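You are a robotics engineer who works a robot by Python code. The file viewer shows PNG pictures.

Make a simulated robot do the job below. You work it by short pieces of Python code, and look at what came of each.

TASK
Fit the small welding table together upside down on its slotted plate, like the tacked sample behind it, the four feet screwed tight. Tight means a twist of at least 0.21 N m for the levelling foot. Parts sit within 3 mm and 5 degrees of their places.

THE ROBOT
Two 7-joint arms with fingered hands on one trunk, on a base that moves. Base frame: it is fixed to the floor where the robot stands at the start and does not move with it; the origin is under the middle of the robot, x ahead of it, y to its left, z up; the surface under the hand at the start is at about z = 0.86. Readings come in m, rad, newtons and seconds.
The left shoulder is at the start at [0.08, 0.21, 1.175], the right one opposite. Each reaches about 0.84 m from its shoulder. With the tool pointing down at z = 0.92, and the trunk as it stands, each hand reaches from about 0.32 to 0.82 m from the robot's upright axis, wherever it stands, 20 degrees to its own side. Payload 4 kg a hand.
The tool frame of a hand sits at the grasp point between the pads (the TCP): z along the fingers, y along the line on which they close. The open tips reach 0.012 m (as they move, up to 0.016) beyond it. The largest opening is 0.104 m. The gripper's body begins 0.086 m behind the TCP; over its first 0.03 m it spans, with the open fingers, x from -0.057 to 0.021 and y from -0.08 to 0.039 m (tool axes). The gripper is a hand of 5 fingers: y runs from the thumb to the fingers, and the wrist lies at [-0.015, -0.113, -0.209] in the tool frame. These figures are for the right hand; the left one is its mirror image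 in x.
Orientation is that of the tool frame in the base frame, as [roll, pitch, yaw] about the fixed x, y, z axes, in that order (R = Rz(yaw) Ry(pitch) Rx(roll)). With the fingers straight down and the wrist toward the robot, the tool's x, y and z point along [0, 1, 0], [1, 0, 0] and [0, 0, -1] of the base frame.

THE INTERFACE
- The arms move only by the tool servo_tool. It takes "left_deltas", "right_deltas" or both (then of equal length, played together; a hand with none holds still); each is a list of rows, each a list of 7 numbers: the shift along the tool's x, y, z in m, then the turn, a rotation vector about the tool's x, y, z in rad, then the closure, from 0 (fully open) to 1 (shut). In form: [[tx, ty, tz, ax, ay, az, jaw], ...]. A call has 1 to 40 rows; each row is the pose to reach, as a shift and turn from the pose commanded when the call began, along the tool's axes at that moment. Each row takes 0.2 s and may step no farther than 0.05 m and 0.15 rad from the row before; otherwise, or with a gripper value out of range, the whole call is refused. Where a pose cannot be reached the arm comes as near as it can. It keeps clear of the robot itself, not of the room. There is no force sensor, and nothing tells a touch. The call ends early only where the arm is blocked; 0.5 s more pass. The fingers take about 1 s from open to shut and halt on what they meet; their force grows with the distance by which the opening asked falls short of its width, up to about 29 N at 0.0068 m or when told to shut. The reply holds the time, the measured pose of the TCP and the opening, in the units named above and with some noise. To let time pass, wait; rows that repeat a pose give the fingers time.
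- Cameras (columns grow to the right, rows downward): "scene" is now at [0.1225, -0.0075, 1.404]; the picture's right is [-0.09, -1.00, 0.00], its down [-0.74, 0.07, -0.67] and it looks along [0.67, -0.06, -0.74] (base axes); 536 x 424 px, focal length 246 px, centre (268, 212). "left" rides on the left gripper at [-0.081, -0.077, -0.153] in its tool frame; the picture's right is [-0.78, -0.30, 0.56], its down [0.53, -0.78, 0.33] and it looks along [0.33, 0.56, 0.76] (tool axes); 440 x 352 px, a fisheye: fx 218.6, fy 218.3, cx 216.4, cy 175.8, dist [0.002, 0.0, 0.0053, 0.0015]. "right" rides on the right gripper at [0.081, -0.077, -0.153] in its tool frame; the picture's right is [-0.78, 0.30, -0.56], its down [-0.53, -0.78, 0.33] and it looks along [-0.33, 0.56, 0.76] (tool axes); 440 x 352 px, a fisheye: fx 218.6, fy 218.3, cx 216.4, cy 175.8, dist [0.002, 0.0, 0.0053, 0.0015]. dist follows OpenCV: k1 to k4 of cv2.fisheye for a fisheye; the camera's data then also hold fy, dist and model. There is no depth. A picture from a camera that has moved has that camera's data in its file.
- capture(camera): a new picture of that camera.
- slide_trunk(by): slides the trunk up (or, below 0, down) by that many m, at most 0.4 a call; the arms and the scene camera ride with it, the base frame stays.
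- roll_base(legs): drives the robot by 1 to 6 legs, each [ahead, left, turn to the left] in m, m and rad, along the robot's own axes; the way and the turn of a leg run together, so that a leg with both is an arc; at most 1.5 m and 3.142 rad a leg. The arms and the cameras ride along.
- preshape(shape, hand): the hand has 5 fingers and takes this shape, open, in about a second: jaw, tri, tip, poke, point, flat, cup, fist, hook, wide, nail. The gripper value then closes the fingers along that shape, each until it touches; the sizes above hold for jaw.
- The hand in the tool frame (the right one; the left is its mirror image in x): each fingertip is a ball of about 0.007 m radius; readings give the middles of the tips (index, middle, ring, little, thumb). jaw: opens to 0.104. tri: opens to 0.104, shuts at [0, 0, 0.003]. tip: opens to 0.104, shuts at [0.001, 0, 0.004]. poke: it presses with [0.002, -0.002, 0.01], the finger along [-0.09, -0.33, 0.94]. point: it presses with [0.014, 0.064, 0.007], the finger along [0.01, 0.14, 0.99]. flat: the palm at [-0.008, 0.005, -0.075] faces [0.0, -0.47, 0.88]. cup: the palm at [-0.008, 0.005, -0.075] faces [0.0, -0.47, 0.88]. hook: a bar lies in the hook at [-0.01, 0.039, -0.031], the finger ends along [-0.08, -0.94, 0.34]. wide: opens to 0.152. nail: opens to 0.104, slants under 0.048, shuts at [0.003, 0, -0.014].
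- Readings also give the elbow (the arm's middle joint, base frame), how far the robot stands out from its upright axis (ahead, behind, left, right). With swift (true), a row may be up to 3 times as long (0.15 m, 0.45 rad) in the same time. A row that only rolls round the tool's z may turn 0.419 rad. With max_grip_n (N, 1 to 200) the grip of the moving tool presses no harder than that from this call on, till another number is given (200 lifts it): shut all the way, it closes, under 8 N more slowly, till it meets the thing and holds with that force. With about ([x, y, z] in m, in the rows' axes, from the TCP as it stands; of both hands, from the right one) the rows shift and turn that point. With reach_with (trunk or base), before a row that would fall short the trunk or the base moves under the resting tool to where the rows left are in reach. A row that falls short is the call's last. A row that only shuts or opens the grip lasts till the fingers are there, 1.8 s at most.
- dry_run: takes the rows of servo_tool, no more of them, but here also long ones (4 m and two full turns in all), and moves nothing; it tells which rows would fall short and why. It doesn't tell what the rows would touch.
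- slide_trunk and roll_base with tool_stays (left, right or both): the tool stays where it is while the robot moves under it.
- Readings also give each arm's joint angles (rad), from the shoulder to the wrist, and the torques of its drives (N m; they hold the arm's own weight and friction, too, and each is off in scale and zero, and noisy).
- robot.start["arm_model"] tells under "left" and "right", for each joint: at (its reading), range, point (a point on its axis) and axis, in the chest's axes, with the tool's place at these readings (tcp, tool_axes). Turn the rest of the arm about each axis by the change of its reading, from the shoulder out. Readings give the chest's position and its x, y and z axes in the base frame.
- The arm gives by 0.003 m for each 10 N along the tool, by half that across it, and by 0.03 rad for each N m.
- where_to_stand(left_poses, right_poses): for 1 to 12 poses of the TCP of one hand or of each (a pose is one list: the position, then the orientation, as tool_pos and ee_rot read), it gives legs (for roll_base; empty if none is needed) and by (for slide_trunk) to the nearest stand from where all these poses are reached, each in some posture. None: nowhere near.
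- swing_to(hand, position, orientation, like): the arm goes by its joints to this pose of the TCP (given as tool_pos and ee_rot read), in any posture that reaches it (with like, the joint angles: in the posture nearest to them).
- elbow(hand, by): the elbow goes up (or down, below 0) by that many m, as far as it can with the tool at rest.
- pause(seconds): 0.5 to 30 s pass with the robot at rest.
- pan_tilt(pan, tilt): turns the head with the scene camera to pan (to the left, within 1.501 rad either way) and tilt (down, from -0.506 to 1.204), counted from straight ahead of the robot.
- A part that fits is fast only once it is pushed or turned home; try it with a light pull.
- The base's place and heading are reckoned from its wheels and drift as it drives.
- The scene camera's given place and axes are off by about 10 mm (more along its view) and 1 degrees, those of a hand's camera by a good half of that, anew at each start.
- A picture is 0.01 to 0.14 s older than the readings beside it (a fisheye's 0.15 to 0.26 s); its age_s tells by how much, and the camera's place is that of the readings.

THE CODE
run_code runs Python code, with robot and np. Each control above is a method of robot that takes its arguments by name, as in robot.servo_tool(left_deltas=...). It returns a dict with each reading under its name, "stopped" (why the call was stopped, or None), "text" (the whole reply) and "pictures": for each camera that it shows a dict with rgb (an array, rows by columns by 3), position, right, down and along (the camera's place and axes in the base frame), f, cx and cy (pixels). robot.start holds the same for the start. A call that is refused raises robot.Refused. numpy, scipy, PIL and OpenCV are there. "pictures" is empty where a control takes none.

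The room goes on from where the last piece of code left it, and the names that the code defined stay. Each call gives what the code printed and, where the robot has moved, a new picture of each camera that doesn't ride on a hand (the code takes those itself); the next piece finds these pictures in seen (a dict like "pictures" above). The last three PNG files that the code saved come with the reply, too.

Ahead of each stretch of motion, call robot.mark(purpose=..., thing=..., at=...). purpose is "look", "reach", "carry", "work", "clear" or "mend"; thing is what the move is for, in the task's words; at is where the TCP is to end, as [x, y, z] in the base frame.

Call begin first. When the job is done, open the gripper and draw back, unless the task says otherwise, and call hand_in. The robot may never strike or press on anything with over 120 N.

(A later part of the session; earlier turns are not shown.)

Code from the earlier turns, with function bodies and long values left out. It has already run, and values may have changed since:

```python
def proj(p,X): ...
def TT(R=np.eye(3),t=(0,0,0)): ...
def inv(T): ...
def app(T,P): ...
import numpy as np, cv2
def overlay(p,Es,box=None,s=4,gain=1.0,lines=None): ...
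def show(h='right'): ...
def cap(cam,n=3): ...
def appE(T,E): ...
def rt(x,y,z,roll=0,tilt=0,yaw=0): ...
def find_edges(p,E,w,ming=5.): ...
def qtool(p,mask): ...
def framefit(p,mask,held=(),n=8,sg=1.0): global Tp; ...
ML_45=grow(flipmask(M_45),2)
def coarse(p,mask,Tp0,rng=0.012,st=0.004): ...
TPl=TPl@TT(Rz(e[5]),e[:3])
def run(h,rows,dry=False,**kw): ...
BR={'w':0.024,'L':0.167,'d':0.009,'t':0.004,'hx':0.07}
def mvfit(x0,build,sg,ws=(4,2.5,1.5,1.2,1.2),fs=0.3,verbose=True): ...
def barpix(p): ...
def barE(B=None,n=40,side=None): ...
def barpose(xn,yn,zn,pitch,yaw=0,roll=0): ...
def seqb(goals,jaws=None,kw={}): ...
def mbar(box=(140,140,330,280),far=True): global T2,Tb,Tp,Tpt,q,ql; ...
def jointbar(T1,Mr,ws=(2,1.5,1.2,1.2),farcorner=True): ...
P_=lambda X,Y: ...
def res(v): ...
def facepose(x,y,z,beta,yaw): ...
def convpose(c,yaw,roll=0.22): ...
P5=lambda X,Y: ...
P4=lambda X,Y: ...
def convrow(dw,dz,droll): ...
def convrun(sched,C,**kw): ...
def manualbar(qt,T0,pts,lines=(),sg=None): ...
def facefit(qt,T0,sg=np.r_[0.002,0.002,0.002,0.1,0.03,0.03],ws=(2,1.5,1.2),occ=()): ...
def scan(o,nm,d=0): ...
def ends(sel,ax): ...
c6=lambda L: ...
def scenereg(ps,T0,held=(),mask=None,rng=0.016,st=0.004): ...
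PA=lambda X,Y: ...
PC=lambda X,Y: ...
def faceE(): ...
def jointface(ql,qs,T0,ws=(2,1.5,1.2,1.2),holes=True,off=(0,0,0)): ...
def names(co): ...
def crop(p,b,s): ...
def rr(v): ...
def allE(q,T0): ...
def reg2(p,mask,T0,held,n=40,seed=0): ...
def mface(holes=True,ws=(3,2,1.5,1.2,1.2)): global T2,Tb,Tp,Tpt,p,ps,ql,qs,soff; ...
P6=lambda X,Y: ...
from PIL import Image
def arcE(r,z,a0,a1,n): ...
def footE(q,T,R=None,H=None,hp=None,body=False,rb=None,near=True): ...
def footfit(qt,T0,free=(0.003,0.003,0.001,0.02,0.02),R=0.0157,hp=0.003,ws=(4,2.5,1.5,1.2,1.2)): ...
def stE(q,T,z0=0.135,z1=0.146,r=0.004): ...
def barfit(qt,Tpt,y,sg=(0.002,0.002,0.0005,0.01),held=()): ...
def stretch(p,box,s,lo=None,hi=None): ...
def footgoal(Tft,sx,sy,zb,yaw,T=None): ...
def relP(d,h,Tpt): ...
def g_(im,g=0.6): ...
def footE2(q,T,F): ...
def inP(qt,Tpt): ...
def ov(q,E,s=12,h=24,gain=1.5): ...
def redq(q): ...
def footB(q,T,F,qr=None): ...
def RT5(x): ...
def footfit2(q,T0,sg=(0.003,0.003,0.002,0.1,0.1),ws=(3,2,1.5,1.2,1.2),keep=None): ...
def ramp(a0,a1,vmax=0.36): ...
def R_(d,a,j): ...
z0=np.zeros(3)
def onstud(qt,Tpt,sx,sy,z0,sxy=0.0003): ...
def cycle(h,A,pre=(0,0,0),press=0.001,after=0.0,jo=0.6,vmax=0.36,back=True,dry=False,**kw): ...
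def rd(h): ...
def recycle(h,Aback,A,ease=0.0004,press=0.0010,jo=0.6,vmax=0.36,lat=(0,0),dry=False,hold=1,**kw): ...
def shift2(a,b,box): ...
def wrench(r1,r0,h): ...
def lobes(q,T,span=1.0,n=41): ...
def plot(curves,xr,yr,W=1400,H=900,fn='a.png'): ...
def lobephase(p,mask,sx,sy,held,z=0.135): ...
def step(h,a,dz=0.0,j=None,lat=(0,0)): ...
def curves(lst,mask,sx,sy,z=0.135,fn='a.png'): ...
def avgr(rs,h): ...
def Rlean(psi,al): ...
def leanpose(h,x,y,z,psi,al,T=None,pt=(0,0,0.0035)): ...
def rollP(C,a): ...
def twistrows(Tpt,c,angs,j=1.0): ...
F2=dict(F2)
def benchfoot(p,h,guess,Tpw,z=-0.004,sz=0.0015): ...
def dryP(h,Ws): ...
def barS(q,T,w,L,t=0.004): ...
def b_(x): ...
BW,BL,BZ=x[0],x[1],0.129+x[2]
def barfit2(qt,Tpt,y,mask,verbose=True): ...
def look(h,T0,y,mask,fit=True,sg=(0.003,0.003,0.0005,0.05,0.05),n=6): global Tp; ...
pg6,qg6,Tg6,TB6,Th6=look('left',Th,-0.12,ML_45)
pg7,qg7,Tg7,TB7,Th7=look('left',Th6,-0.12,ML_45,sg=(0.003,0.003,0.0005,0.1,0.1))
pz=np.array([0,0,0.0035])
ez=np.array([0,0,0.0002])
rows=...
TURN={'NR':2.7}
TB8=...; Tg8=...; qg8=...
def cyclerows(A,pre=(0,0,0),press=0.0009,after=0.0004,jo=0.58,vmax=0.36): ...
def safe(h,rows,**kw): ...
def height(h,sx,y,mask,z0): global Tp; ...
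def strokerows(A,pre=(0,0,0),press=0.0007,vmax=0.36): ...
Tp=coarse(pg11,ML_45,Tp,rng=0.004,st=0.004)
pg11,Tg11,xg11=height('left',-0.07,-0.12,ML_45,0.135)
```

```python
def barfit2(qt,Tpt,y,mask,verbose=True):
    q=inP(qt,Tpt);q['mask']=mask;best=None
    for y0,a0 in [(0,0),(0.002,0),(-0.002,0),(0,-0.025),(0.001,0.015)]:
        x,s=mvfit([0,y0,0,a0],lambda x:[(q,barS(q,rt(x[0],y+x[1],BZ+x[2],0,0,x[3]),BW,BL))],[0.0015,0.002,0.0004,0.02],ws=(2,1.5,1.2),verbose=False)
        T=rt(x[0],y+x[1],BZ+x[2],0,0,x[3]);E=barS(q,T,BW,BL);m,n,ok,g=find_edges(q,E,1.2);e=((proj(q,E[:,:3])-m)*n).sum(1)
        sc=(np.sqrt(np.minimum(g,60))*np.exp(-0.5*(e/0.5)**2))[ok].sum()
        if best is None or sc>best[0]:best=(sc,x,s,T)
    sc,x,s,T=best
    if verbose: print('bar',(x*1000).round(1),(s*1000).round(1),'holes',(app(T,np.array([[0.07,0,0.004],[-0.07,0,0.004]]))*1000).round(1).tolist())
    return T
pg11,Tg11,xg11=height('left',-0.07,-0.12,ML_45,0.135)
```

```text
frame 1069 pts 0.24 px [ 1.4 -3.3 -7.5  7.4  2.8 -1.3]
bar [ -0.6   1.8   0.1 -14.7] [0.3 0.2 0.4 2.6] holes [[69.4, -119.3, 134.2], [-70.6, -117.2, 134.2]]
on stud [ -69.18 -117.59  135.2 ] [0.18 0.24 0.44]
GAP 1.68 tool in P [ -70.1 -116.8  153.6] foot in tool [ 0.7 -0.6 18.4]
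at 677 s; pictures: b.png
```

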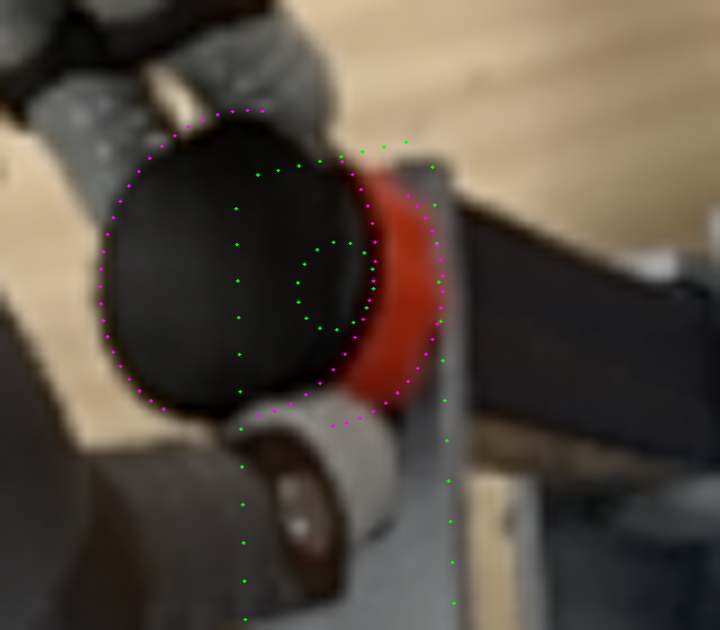

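```python
def rerows(Aback,A,u=(0,0,-0.0005),press=0.0005,jo=0.58,vmax=0.36):
    u=np.array(u,float);p2=u+[0,0,press];z=np.zeros(3)
    rows=[R_(z,0,jo),R_(u,-0.1,jo)]+[R_(u,a,jo) for a in ramp(-0.1,-Aback,0.40)]+[R_(u,-Aback,1.0),R_(p2,-Aback+0.08,1.0)]
    return rows+[R_(p2,a,1.0) for a in ramp(-Aback+0.08,-Aback+A-0.02,vmax)]+[R_(p2,-Aback+A,1.0)]
safe('left',rerows(3.45,3.45,u=relP((0,-0.0012,0.0005),'left',Tg11)));TURN['NR']+=3.45;show('left');rd('left');print(TURN)
pg12,Tg12,xg12=height('left',-0.07,-0.12,ML_45,0.135)
Image.fromarray(np.hstack([g_(crop(p,(185,180,265,255),10),0.7) for p in (pg11,pg12)])).save('a.png')
```

```text
left P: [ -67.8 -125.3  146.3] rpy [   0.52    0.15 -160.16] open 24.8 q [-0.68  0.92  0.37  0.54  0.31 -1.66 -1.93] tau [ 0.6 17.6  0.4  5.9  1.  -0.5  0.1] elbow [-0.15  0.13  0.38] t 685.3
tips [[-9.1, 16.7, 3.5], [9.8, 16.7, 3.1], [-1.3, -21.4, 3.0]] tau [0.62, 17.61, 0.41, 5.94, 0.99, -0.48, 0.13] w 0.0248
{'NR': 16.5}
frame 1070 pts 0.24 px [ 3.9 -5.1 -7.4  9.3  1.   0.7]
bar [-0.4  1.1  0.1 -6.1] [0.3 0.2 0.4 3.7] holes [[69.6, -119.4, 134.2], [-70.4, -118.5, 134.2]]
on stud [ -70.07 -118.32  136.38] [0.14 0.23 0.35]
GAP 2.83 tool in P [ -71.1 -117.1  153.1] foot in tool [ 1.2 -0.6 16.7]
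at 685 s; pictures: scene, b.png, a.png
```

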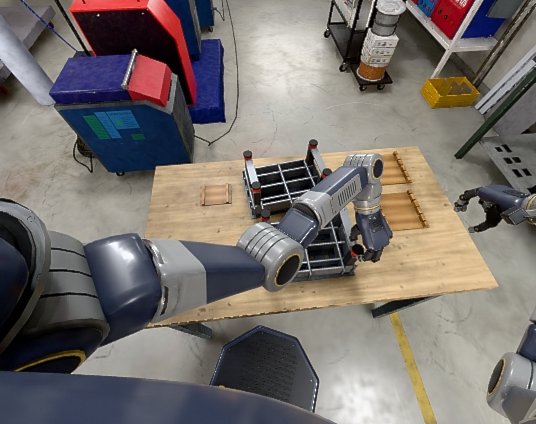

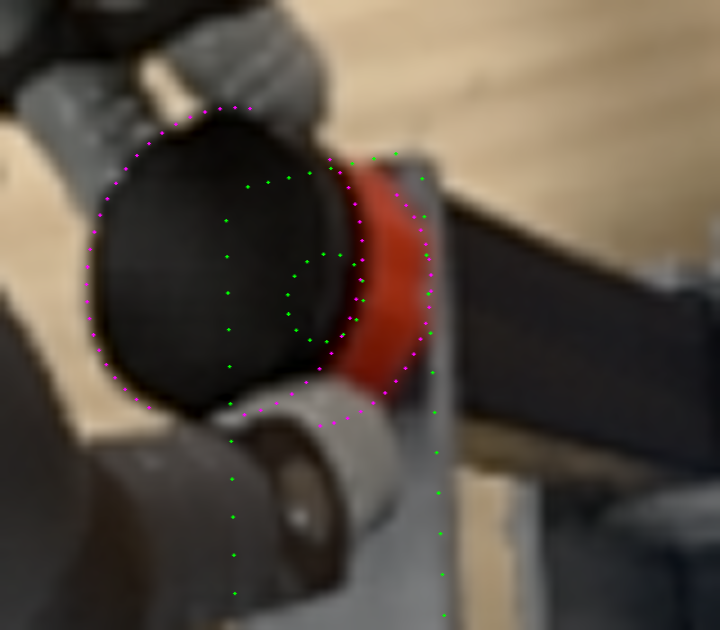

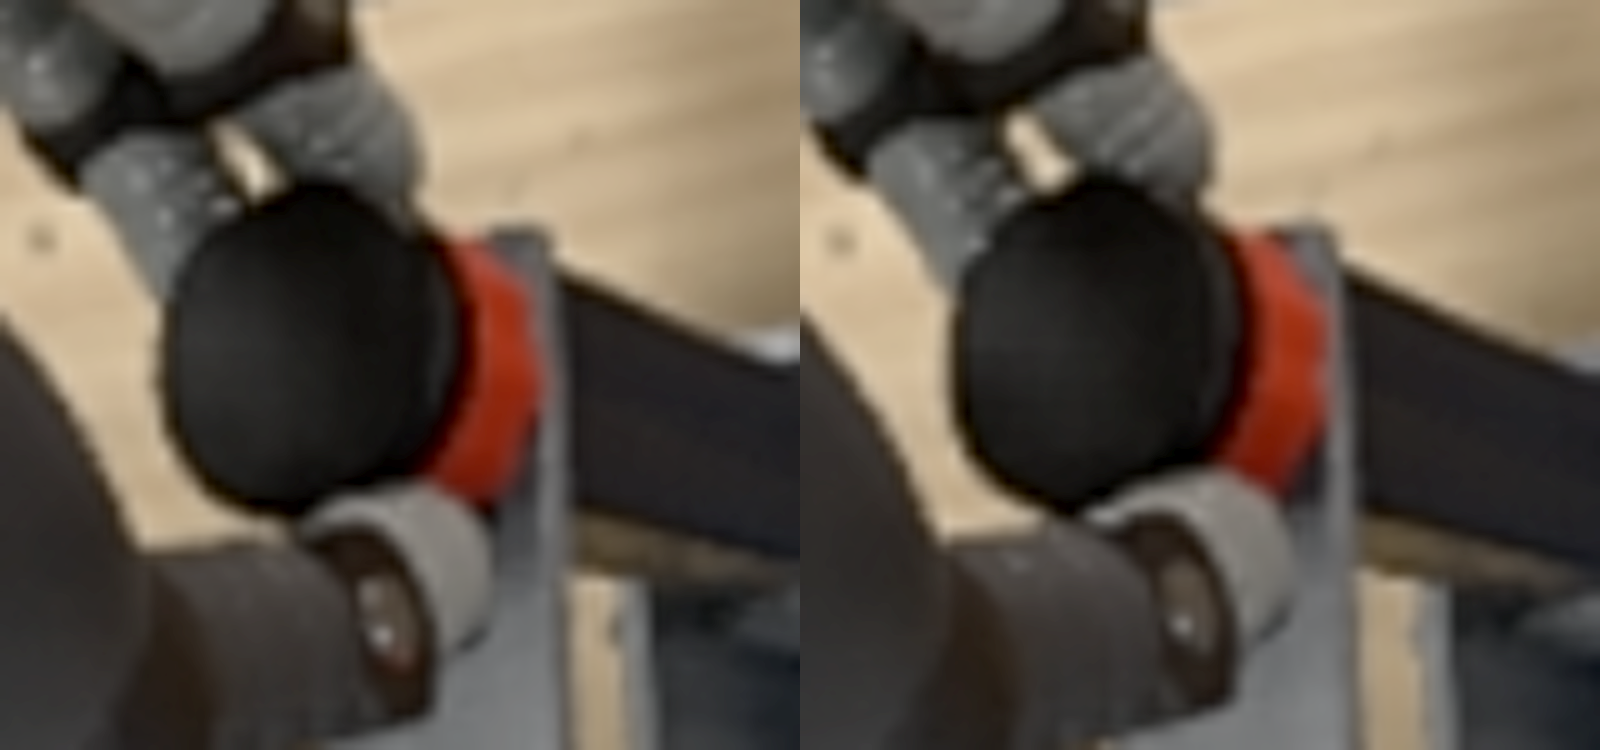

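```python
def toolcurve(p,T0):
    """rim curve of the held foot, in the tool's own frame"""
    qt=qtool(p,None);Tu=TT(np.diag([1.,-1,-1]),T0[:3,3])
    T,s=footfit2(qt,Tu,sg=(0.003,0.003,0.0003,0.03,0.03),ws=(4,3,2,1.5,1.2));T=TT(Tu[:3,:3],T[:3,3])
    th,r=lobes(qt,T,1.2,73);return np.unwrap(th),r*1000,T
def slip(ps,z,names=None):
    cv=[]
    for i,p in enumerate(ps):
        th,r,T=toolcurve(p,TT(np.eye(3),(0.0012 if p['cam']=='left' else -0.0012,-0.0003,z)));cv.append((str(i),th,r+2*i));print('foot in tool',(T[:3,3]*1000).round(1))
    plot(cv,(cv[0][1].min()-0.2,cv[0][1].max()+0.1),(11,15+2*len(cv)),H=500,fn='a.png')
    bx=(185,180,265,255) if ps[0]['cam']=='left' else (168,180,248,255)
    Image.fromarray(np.hstack([g_(crop(p,bx,min(10,20//len(ps))),0.7) for p in ps])).save('b.png')
def turnrows(a,j=1.0,v=0.3): return [R_(z0,x,j) for x in ramp(0,a-0.015,v)]+[R_(z0,a,j)]
safe('left',rerows(3.45,1.15,u=(0,0,-0.0005)));TURN['NR']+=1.15;rd('left');s1=cap('left',5)
safe('left',turnrows(1.15));TURN['NR']+=1.15;rd('left');s2=cap('left',5);show('left');print(TURN)
slip([s1,s2],0.019)
```

```text
tips [[-8.9, 18.5, 3.7], [7.7, 17.7, 3.5], [0.9, -21.2, 2.6]] tau [0.49, 11.15, -1.75, 6.3, -0.67, 0.56, 0.15] w 0.0244
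tips [[-9.9, 17.3, 4.1], [9.6, 18.0, 2.6], [0.9, -21.2, 2.6]] tau [0.35, 12.05, -1.42, 5.96, 0.7, 0.4, 0.12] w 0.0236
left P: [ -66.3 -124.5  148.7] rpy [  0.34  -0.21 -94.5 ] open 23.6 q [-1.05  0.51  0.66  1.27  0.19 -1.25 -0.89] tau [ 0.4 12.  -1.4  6.   0.7  0.4  0.1] elbow [-0.25  0.2   0.3 ] t 693.6
{'NR': 18.799999999999997}
foot in tool [ 1.1  0.1 18.9]
foot in tool [ 1.2 -0.5 18.8]
at 694 s; pictures: scene, a.png, b.png
```

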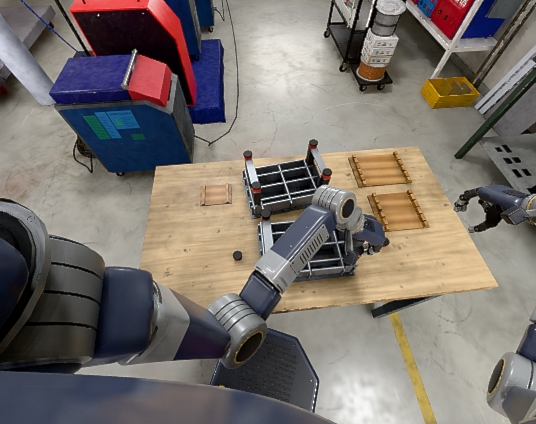

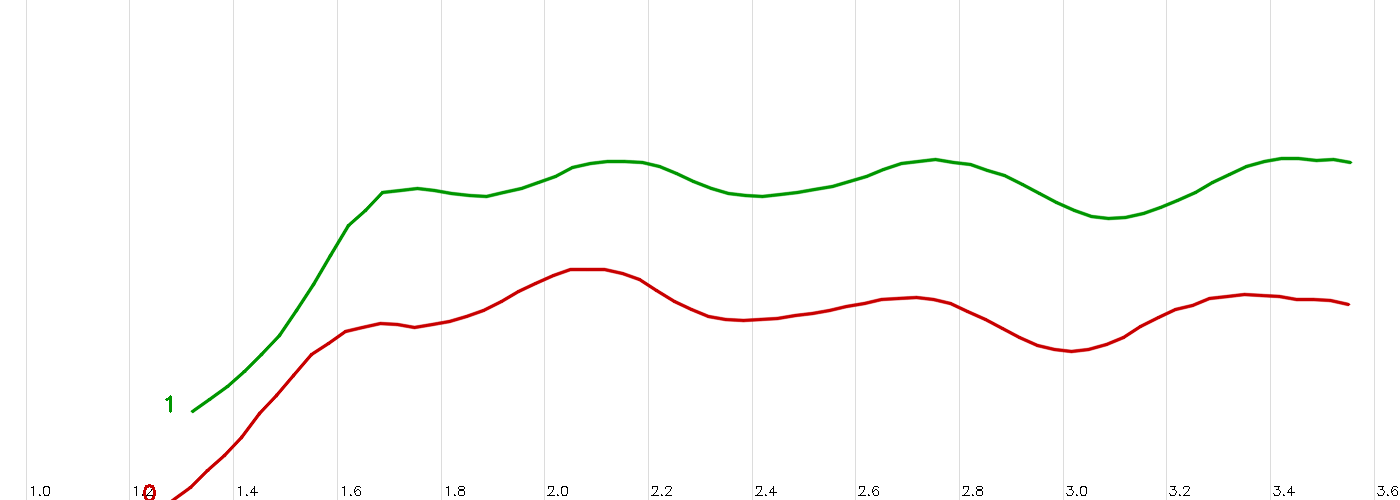

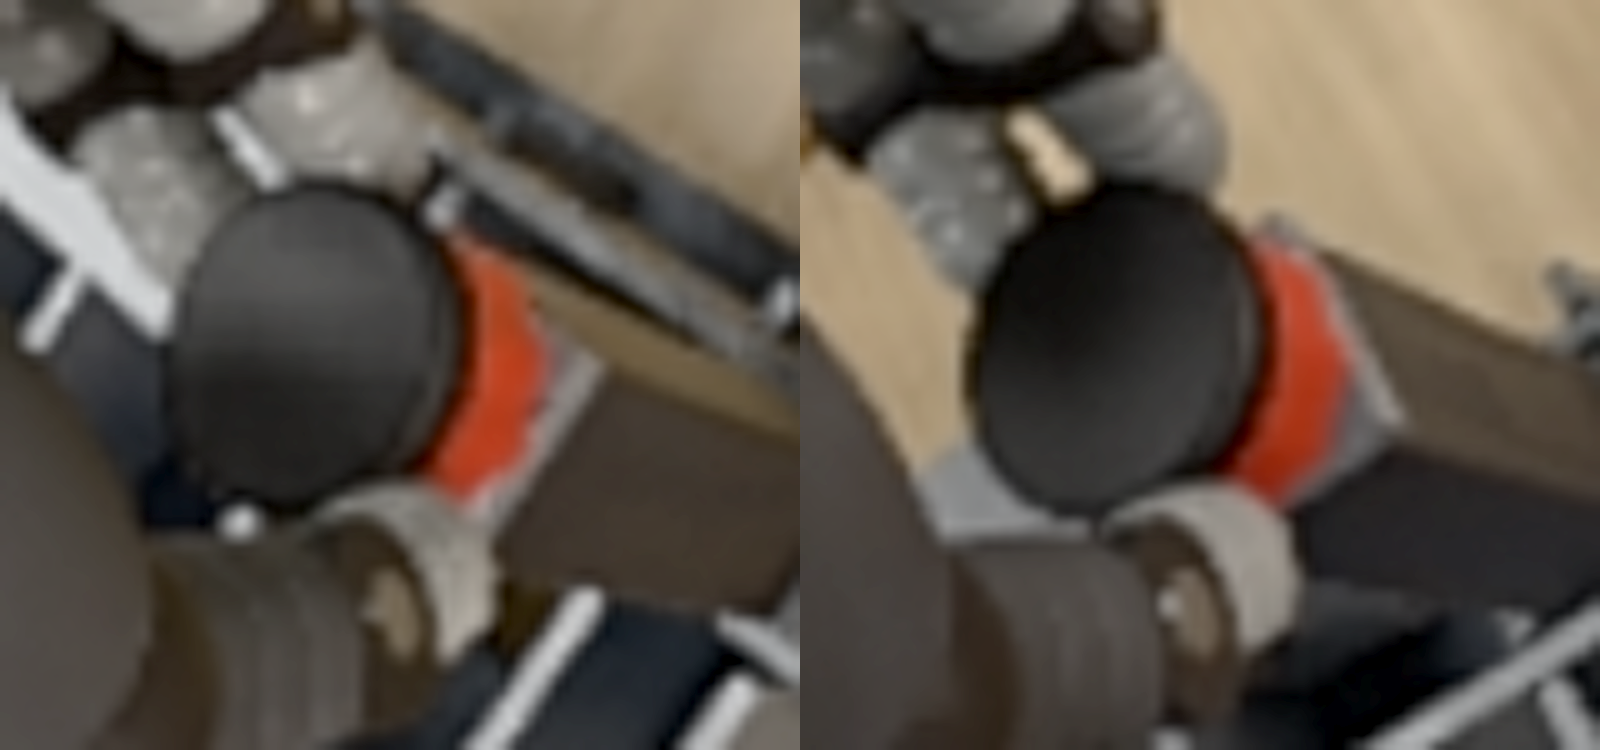

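```python
safe('left',turnrows(1.15));TURN['NR']+=1.15;rd('left');s3=cap('left',5);show('left');print(TURN)
slip([s2,s3],0.019)
```

```text
tips [[-9.9, 17.3, 4.1], [9.6, 18.0, 2.6], [0.9, -21.2, 2.6]] tau [0.49, 15.31, 0.18, 5.68, 0.81, -0.43, 0.11] w 0.0235
left P: [ -66.5 -125.   147.1] rpy [   0.29    0.32 -160.33] open 23.5 q [-0.69  0.93  0.39  0.54  0.29 -1.66 -1.94] tau [ 0.5 15.3  0.2  5.7  0.8 -0.4  0.1] elbow [-0.16  0.13  0.38] t 695.8
{'NR': 19.949999999999996}
foot in tool [ 1.2 -0.5 18.8]
foot in tool [ 1.5 -0.3 18.8]
at 696 s; pictures: scene, a.png, b.png
```

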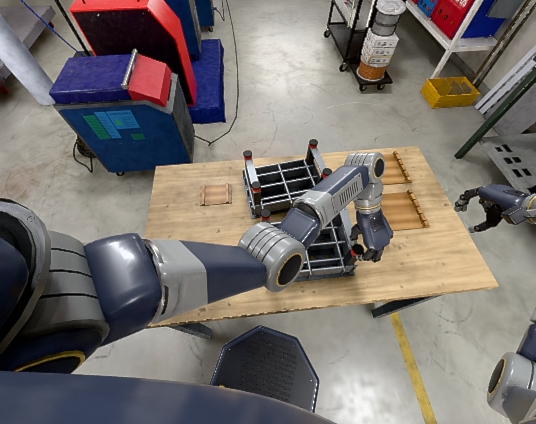

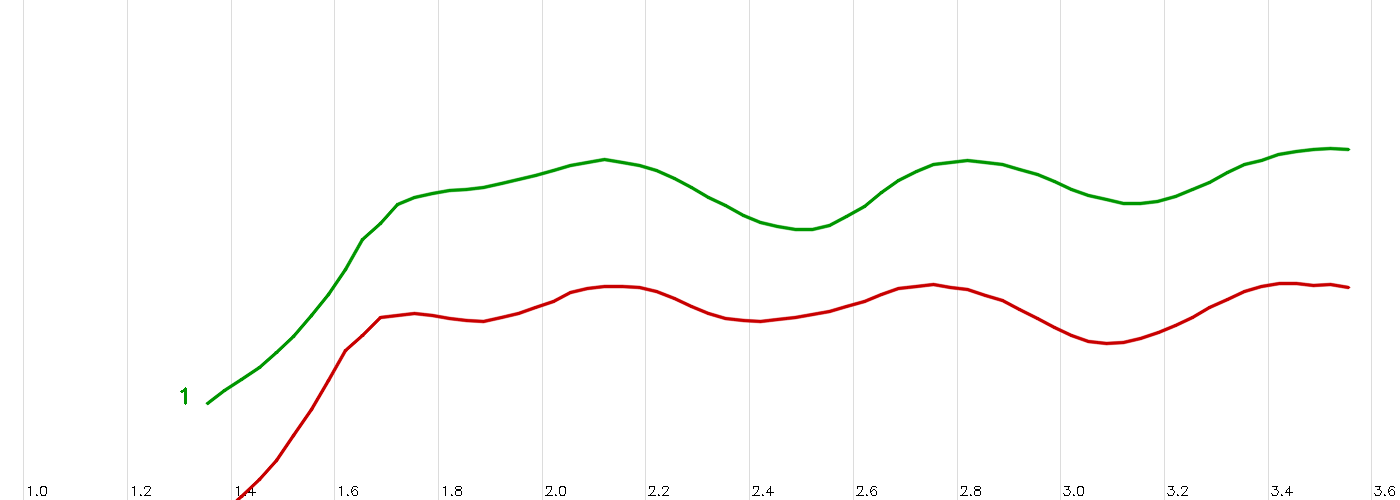

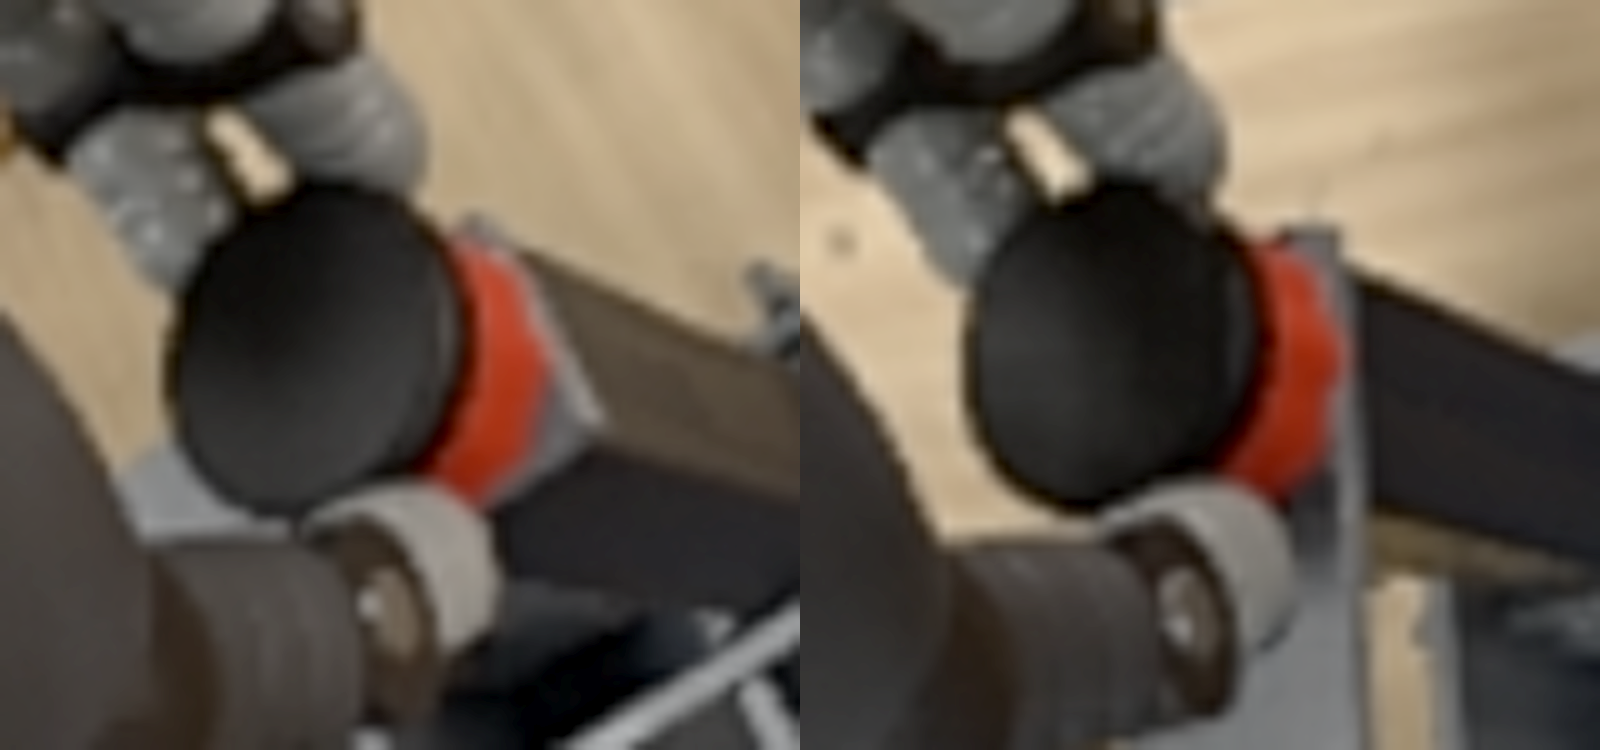

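```python
safe('left',rerows(3.45,1.0,u=(0,0,-0.0005)));TURN['NR']+=1.0;rd('left');s4=cap('left',5);show('left');print(TURN)
slip([s1,s4],0.019)
```

```text
tips [[-8.5, 17.6, 4.2], [9.2, 17.8, 4.1], [-1.2, -21.0, 3.2]] tau [0.06, 11.98, -2.15, 5.75, -0.61, 0.62, 0.13] w 0.0213
left P: [ -68.1 -125.9  147.2] rpy [ -0.17  -0.49 -19.6 ] open 21.3 q [-1.48  0.59  0.84  1.23 -0.89 -1.17  0.82] tau [ 0.1 12.  -2.2  5.8 -0.6  0.6  0.1] elbow [-0.32  0.19  0.32] t 702.1
{'NR': 20.949999999999996}
foot in tool [ 1.1  0.1 18.9]
foot in tool [ 2.1  0.4 18.8]
at 702 s; pictures: scene, a.png, b.png
```

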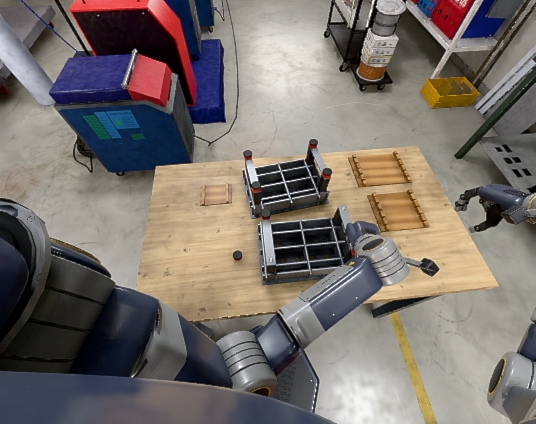

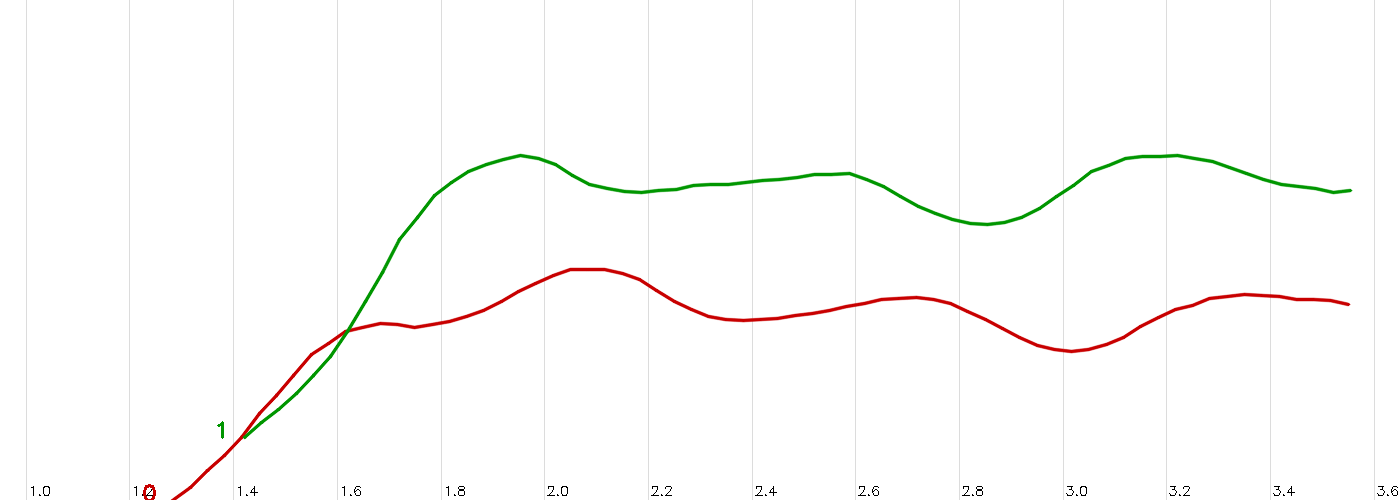

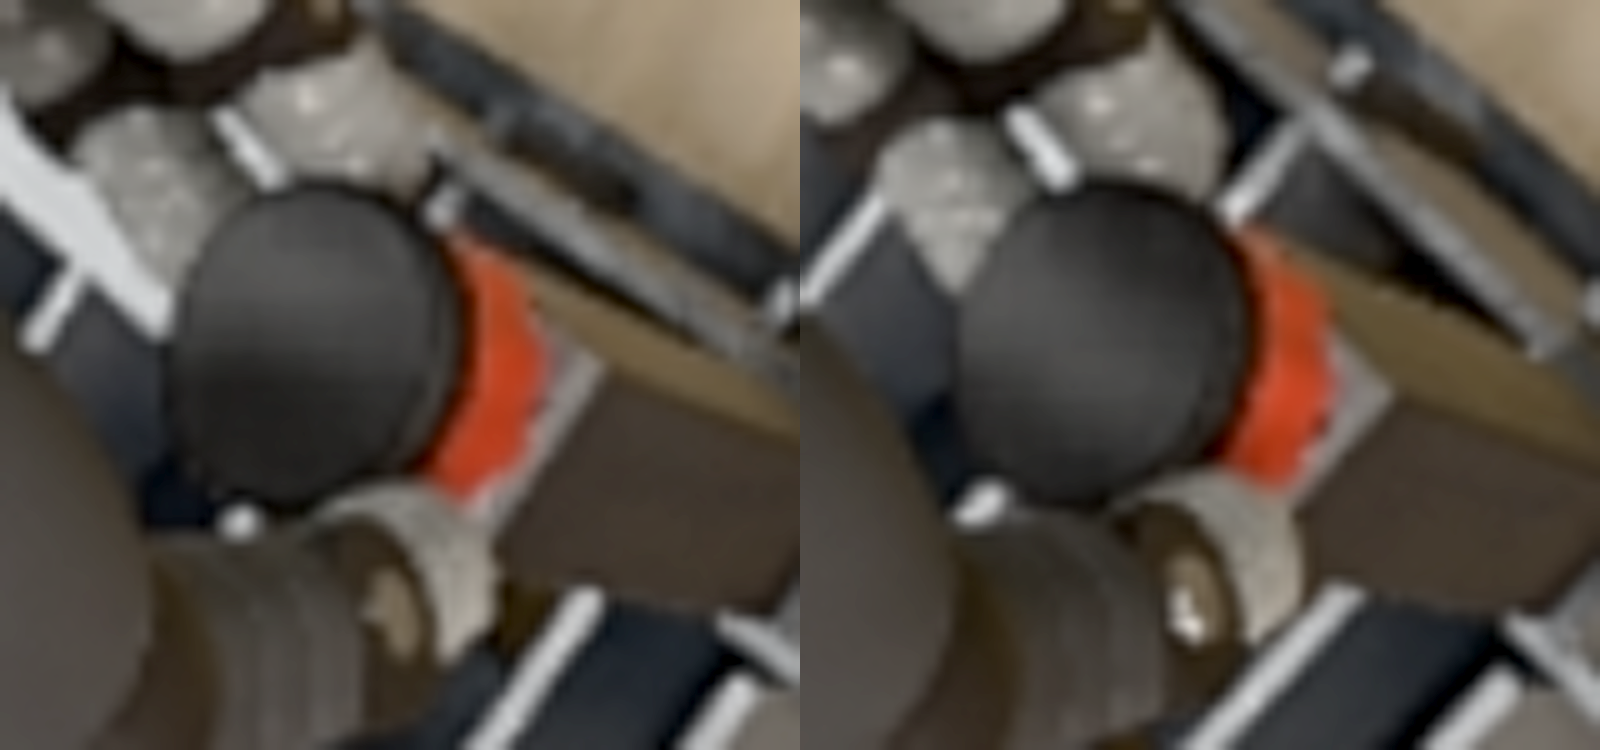

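```python
safe('left',turnrows(0.9));TURN['NR']+=0.9;rd('left');s5=cap('left',5);show('left');print(TURN)
slip([s4,s5],0.019)
```

```text
tips [[-8.5, 17.6, 4.2], [9.2, 17.8, 4.1], [-1.2, -21.0, 3.2]] tau [0.77, 12.01, -2.4, 7.29, 0.45, 0.9, 0.09] w 0.0228
left P: [ -67.6 -125.8  146.8] rpy [  0.46  -0.44 -71.57] open 22.8 q [-1.28  0.46  0.8   1.37 -0.08 -1.08 -0.41] tau [ 0.8 12.  -2.4  7.3  0.4  0.9  0.1] elbow [-0.28  0.22  0.3 ] t 703.6
{'NR': 21.849999999999994}
foot in tool [ 2.1  0.4 18.8]
foot in tool [ 2.3  0.7 18.6]
at 704 s; pictures: scene, a.png, b.png
```

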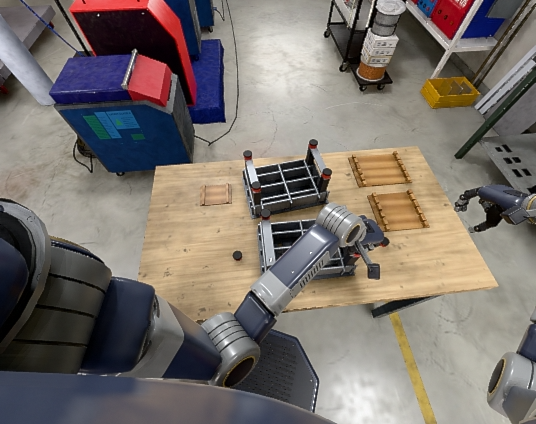

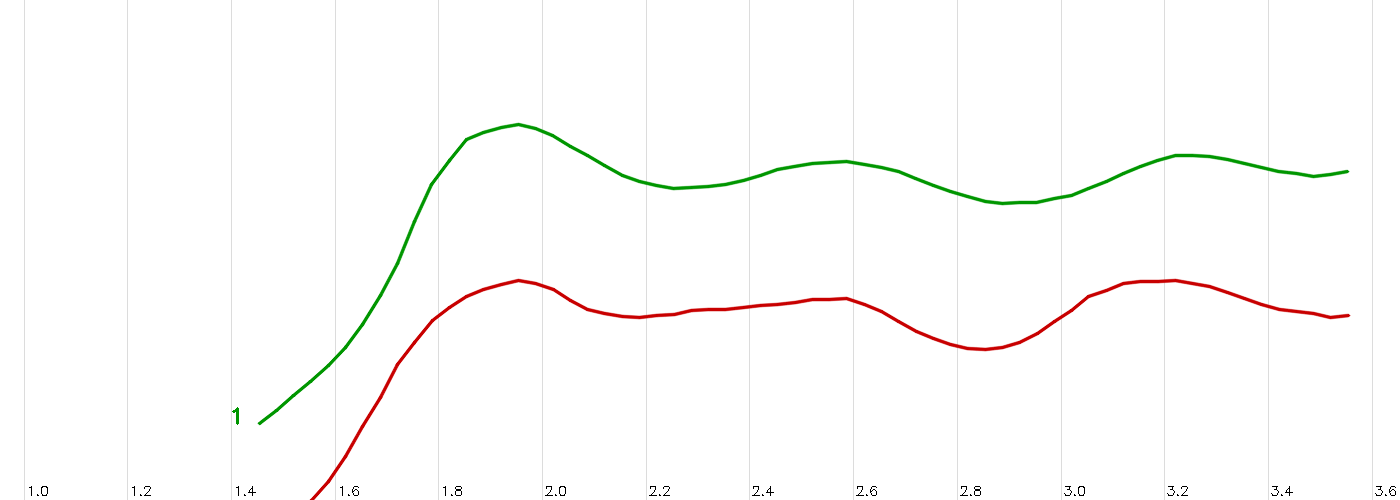

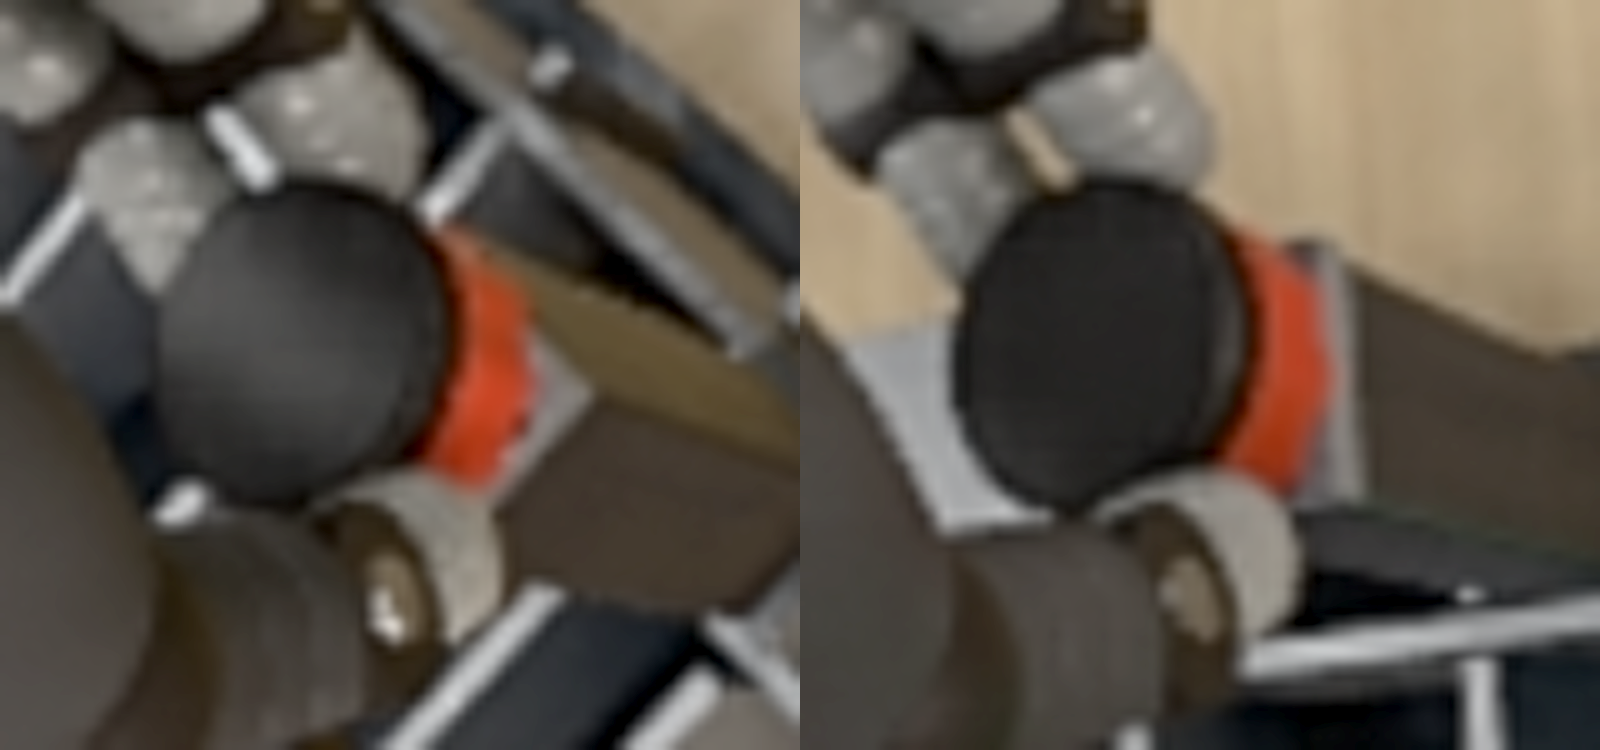

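```python
safe('left',turnrows(0.75));TURN['NR']+=0.75;rd('left');s6=cap('left',5);show('left');print(TURN)
slip([s5,s6],0.019)
```

```text
tips [[-8.5, 17.6, 4.2], [9.2, 17.8, 4.1], [-1.2, -21.0, 3.2]] tau [0.53, 14.73, -1.46, 6.67, 1.18, 0.28, 0.15] w 0.0227
left P: [ -65.8 -124.8  146.8] rpy [   0.34   -0.32 -114.5 ] open 22.7 q [-0.96  0.62  0.68  1.12  0.24 -1.42 -1.29] tau [ 0.5 14.7 -1.5  6.7  1.2  0.3  0.2] elbow [-0.23  0.17  0.32] t 705.3
{'NR': 22.599999999999994}
foot in tool [ 2.3  0.7 18.6]
foot in tool [ 2.1  0.2 18.7]
at 705 s; pictures: scene, a.png, b.png
```

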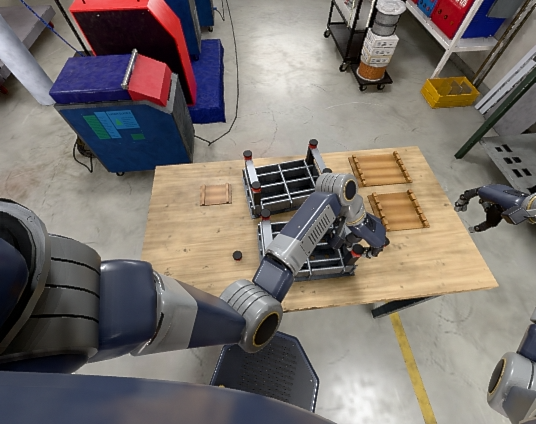

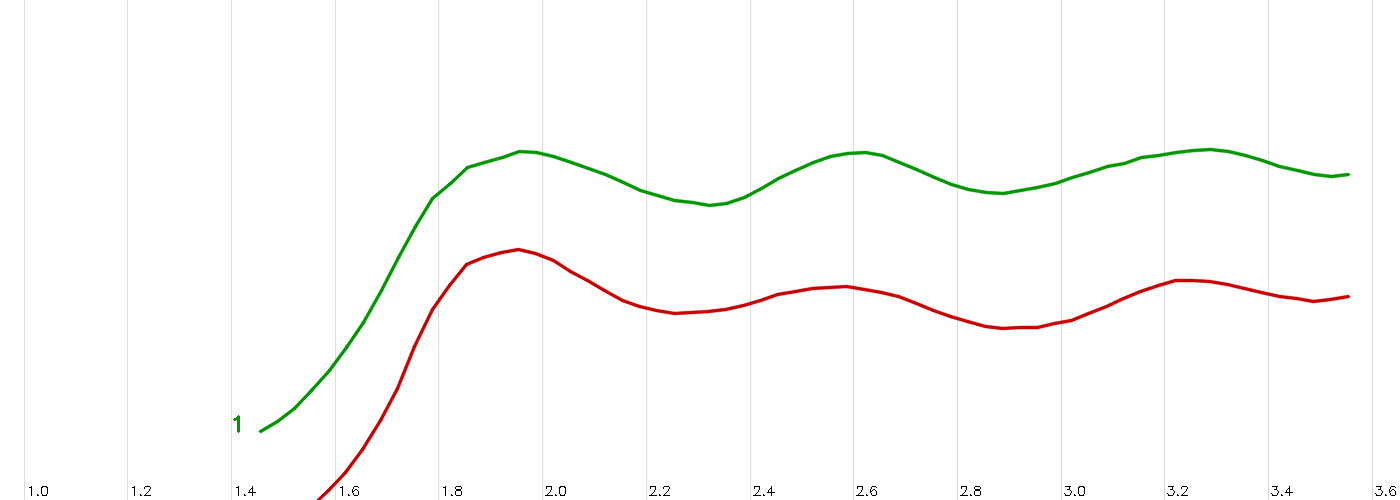

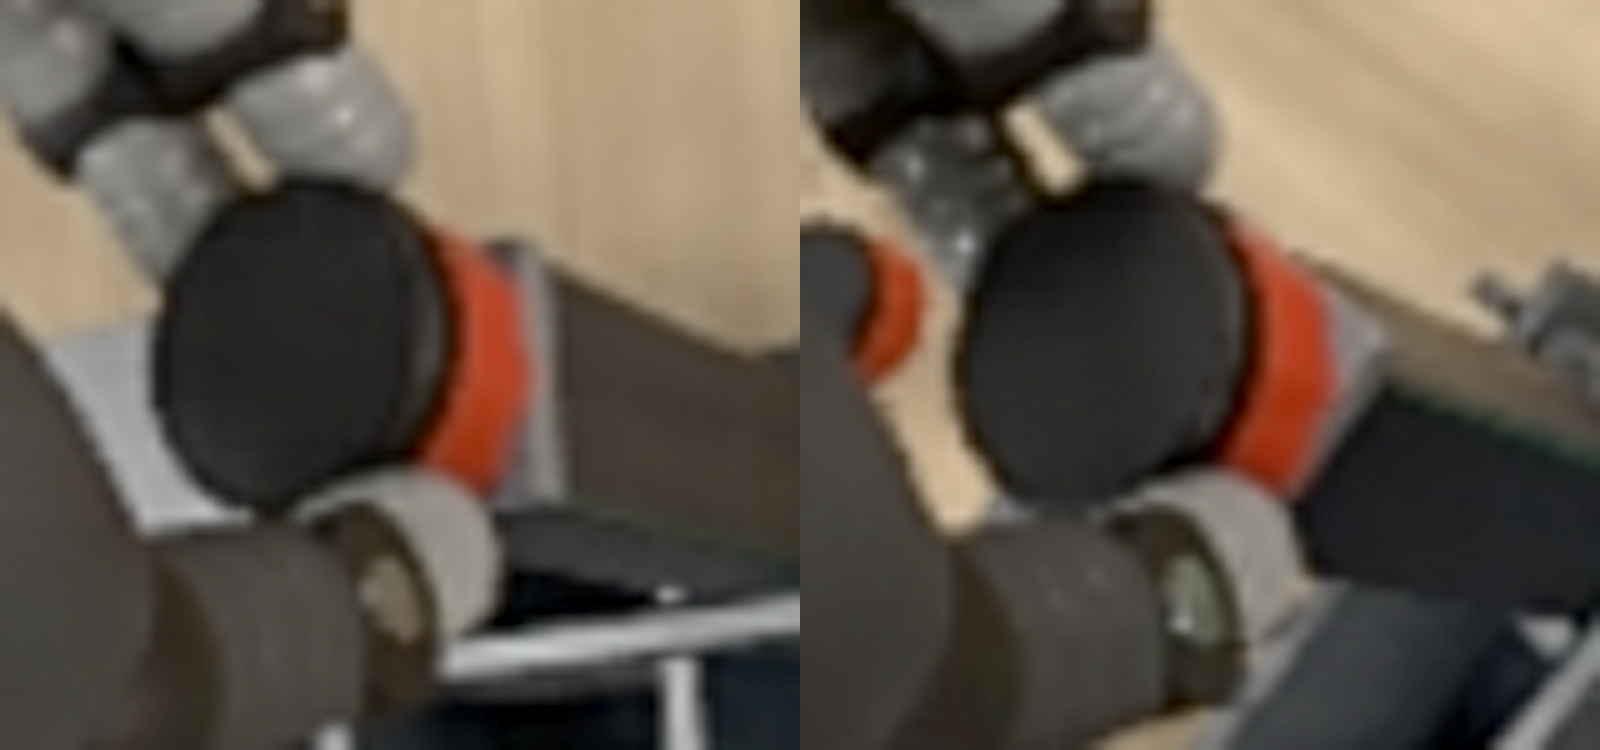

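```python
safe('left',turnrows(0.8));TURN['NR']+=0.8;rd('left');s7=cap('left',5);show('left');print(TURN)
slip([s6,s7],0.019)
```

```text
tips [[-8.5, 17.6, 4.2], [9.2, 17.8, 4.1], [-1.2, -21.0, 3.2]] tau [1.01, 17.88, 0.14, 5.81, 1.05, -0.56, 0.12] w 0.0229
left P: [ -66.7 -124.2  147.4] rpy [   0.34    0.21 -160.39] open 22.9 q [-0.7   0.93  0.44  0.54  0.24 -1.67 -1.95] tau [ 1.  17.9  0.1  5.8  1.  -0.6  0.1] elbow [-0.16  0.13  0.38] t 706.6
{'NR': 23.399999999999995}
foot in tool [ 2.1  0.2 18.7]
foot in tool [ 1.9  0.6 18.7]
at 707 s; pictures: scene, a.png, b.png
```

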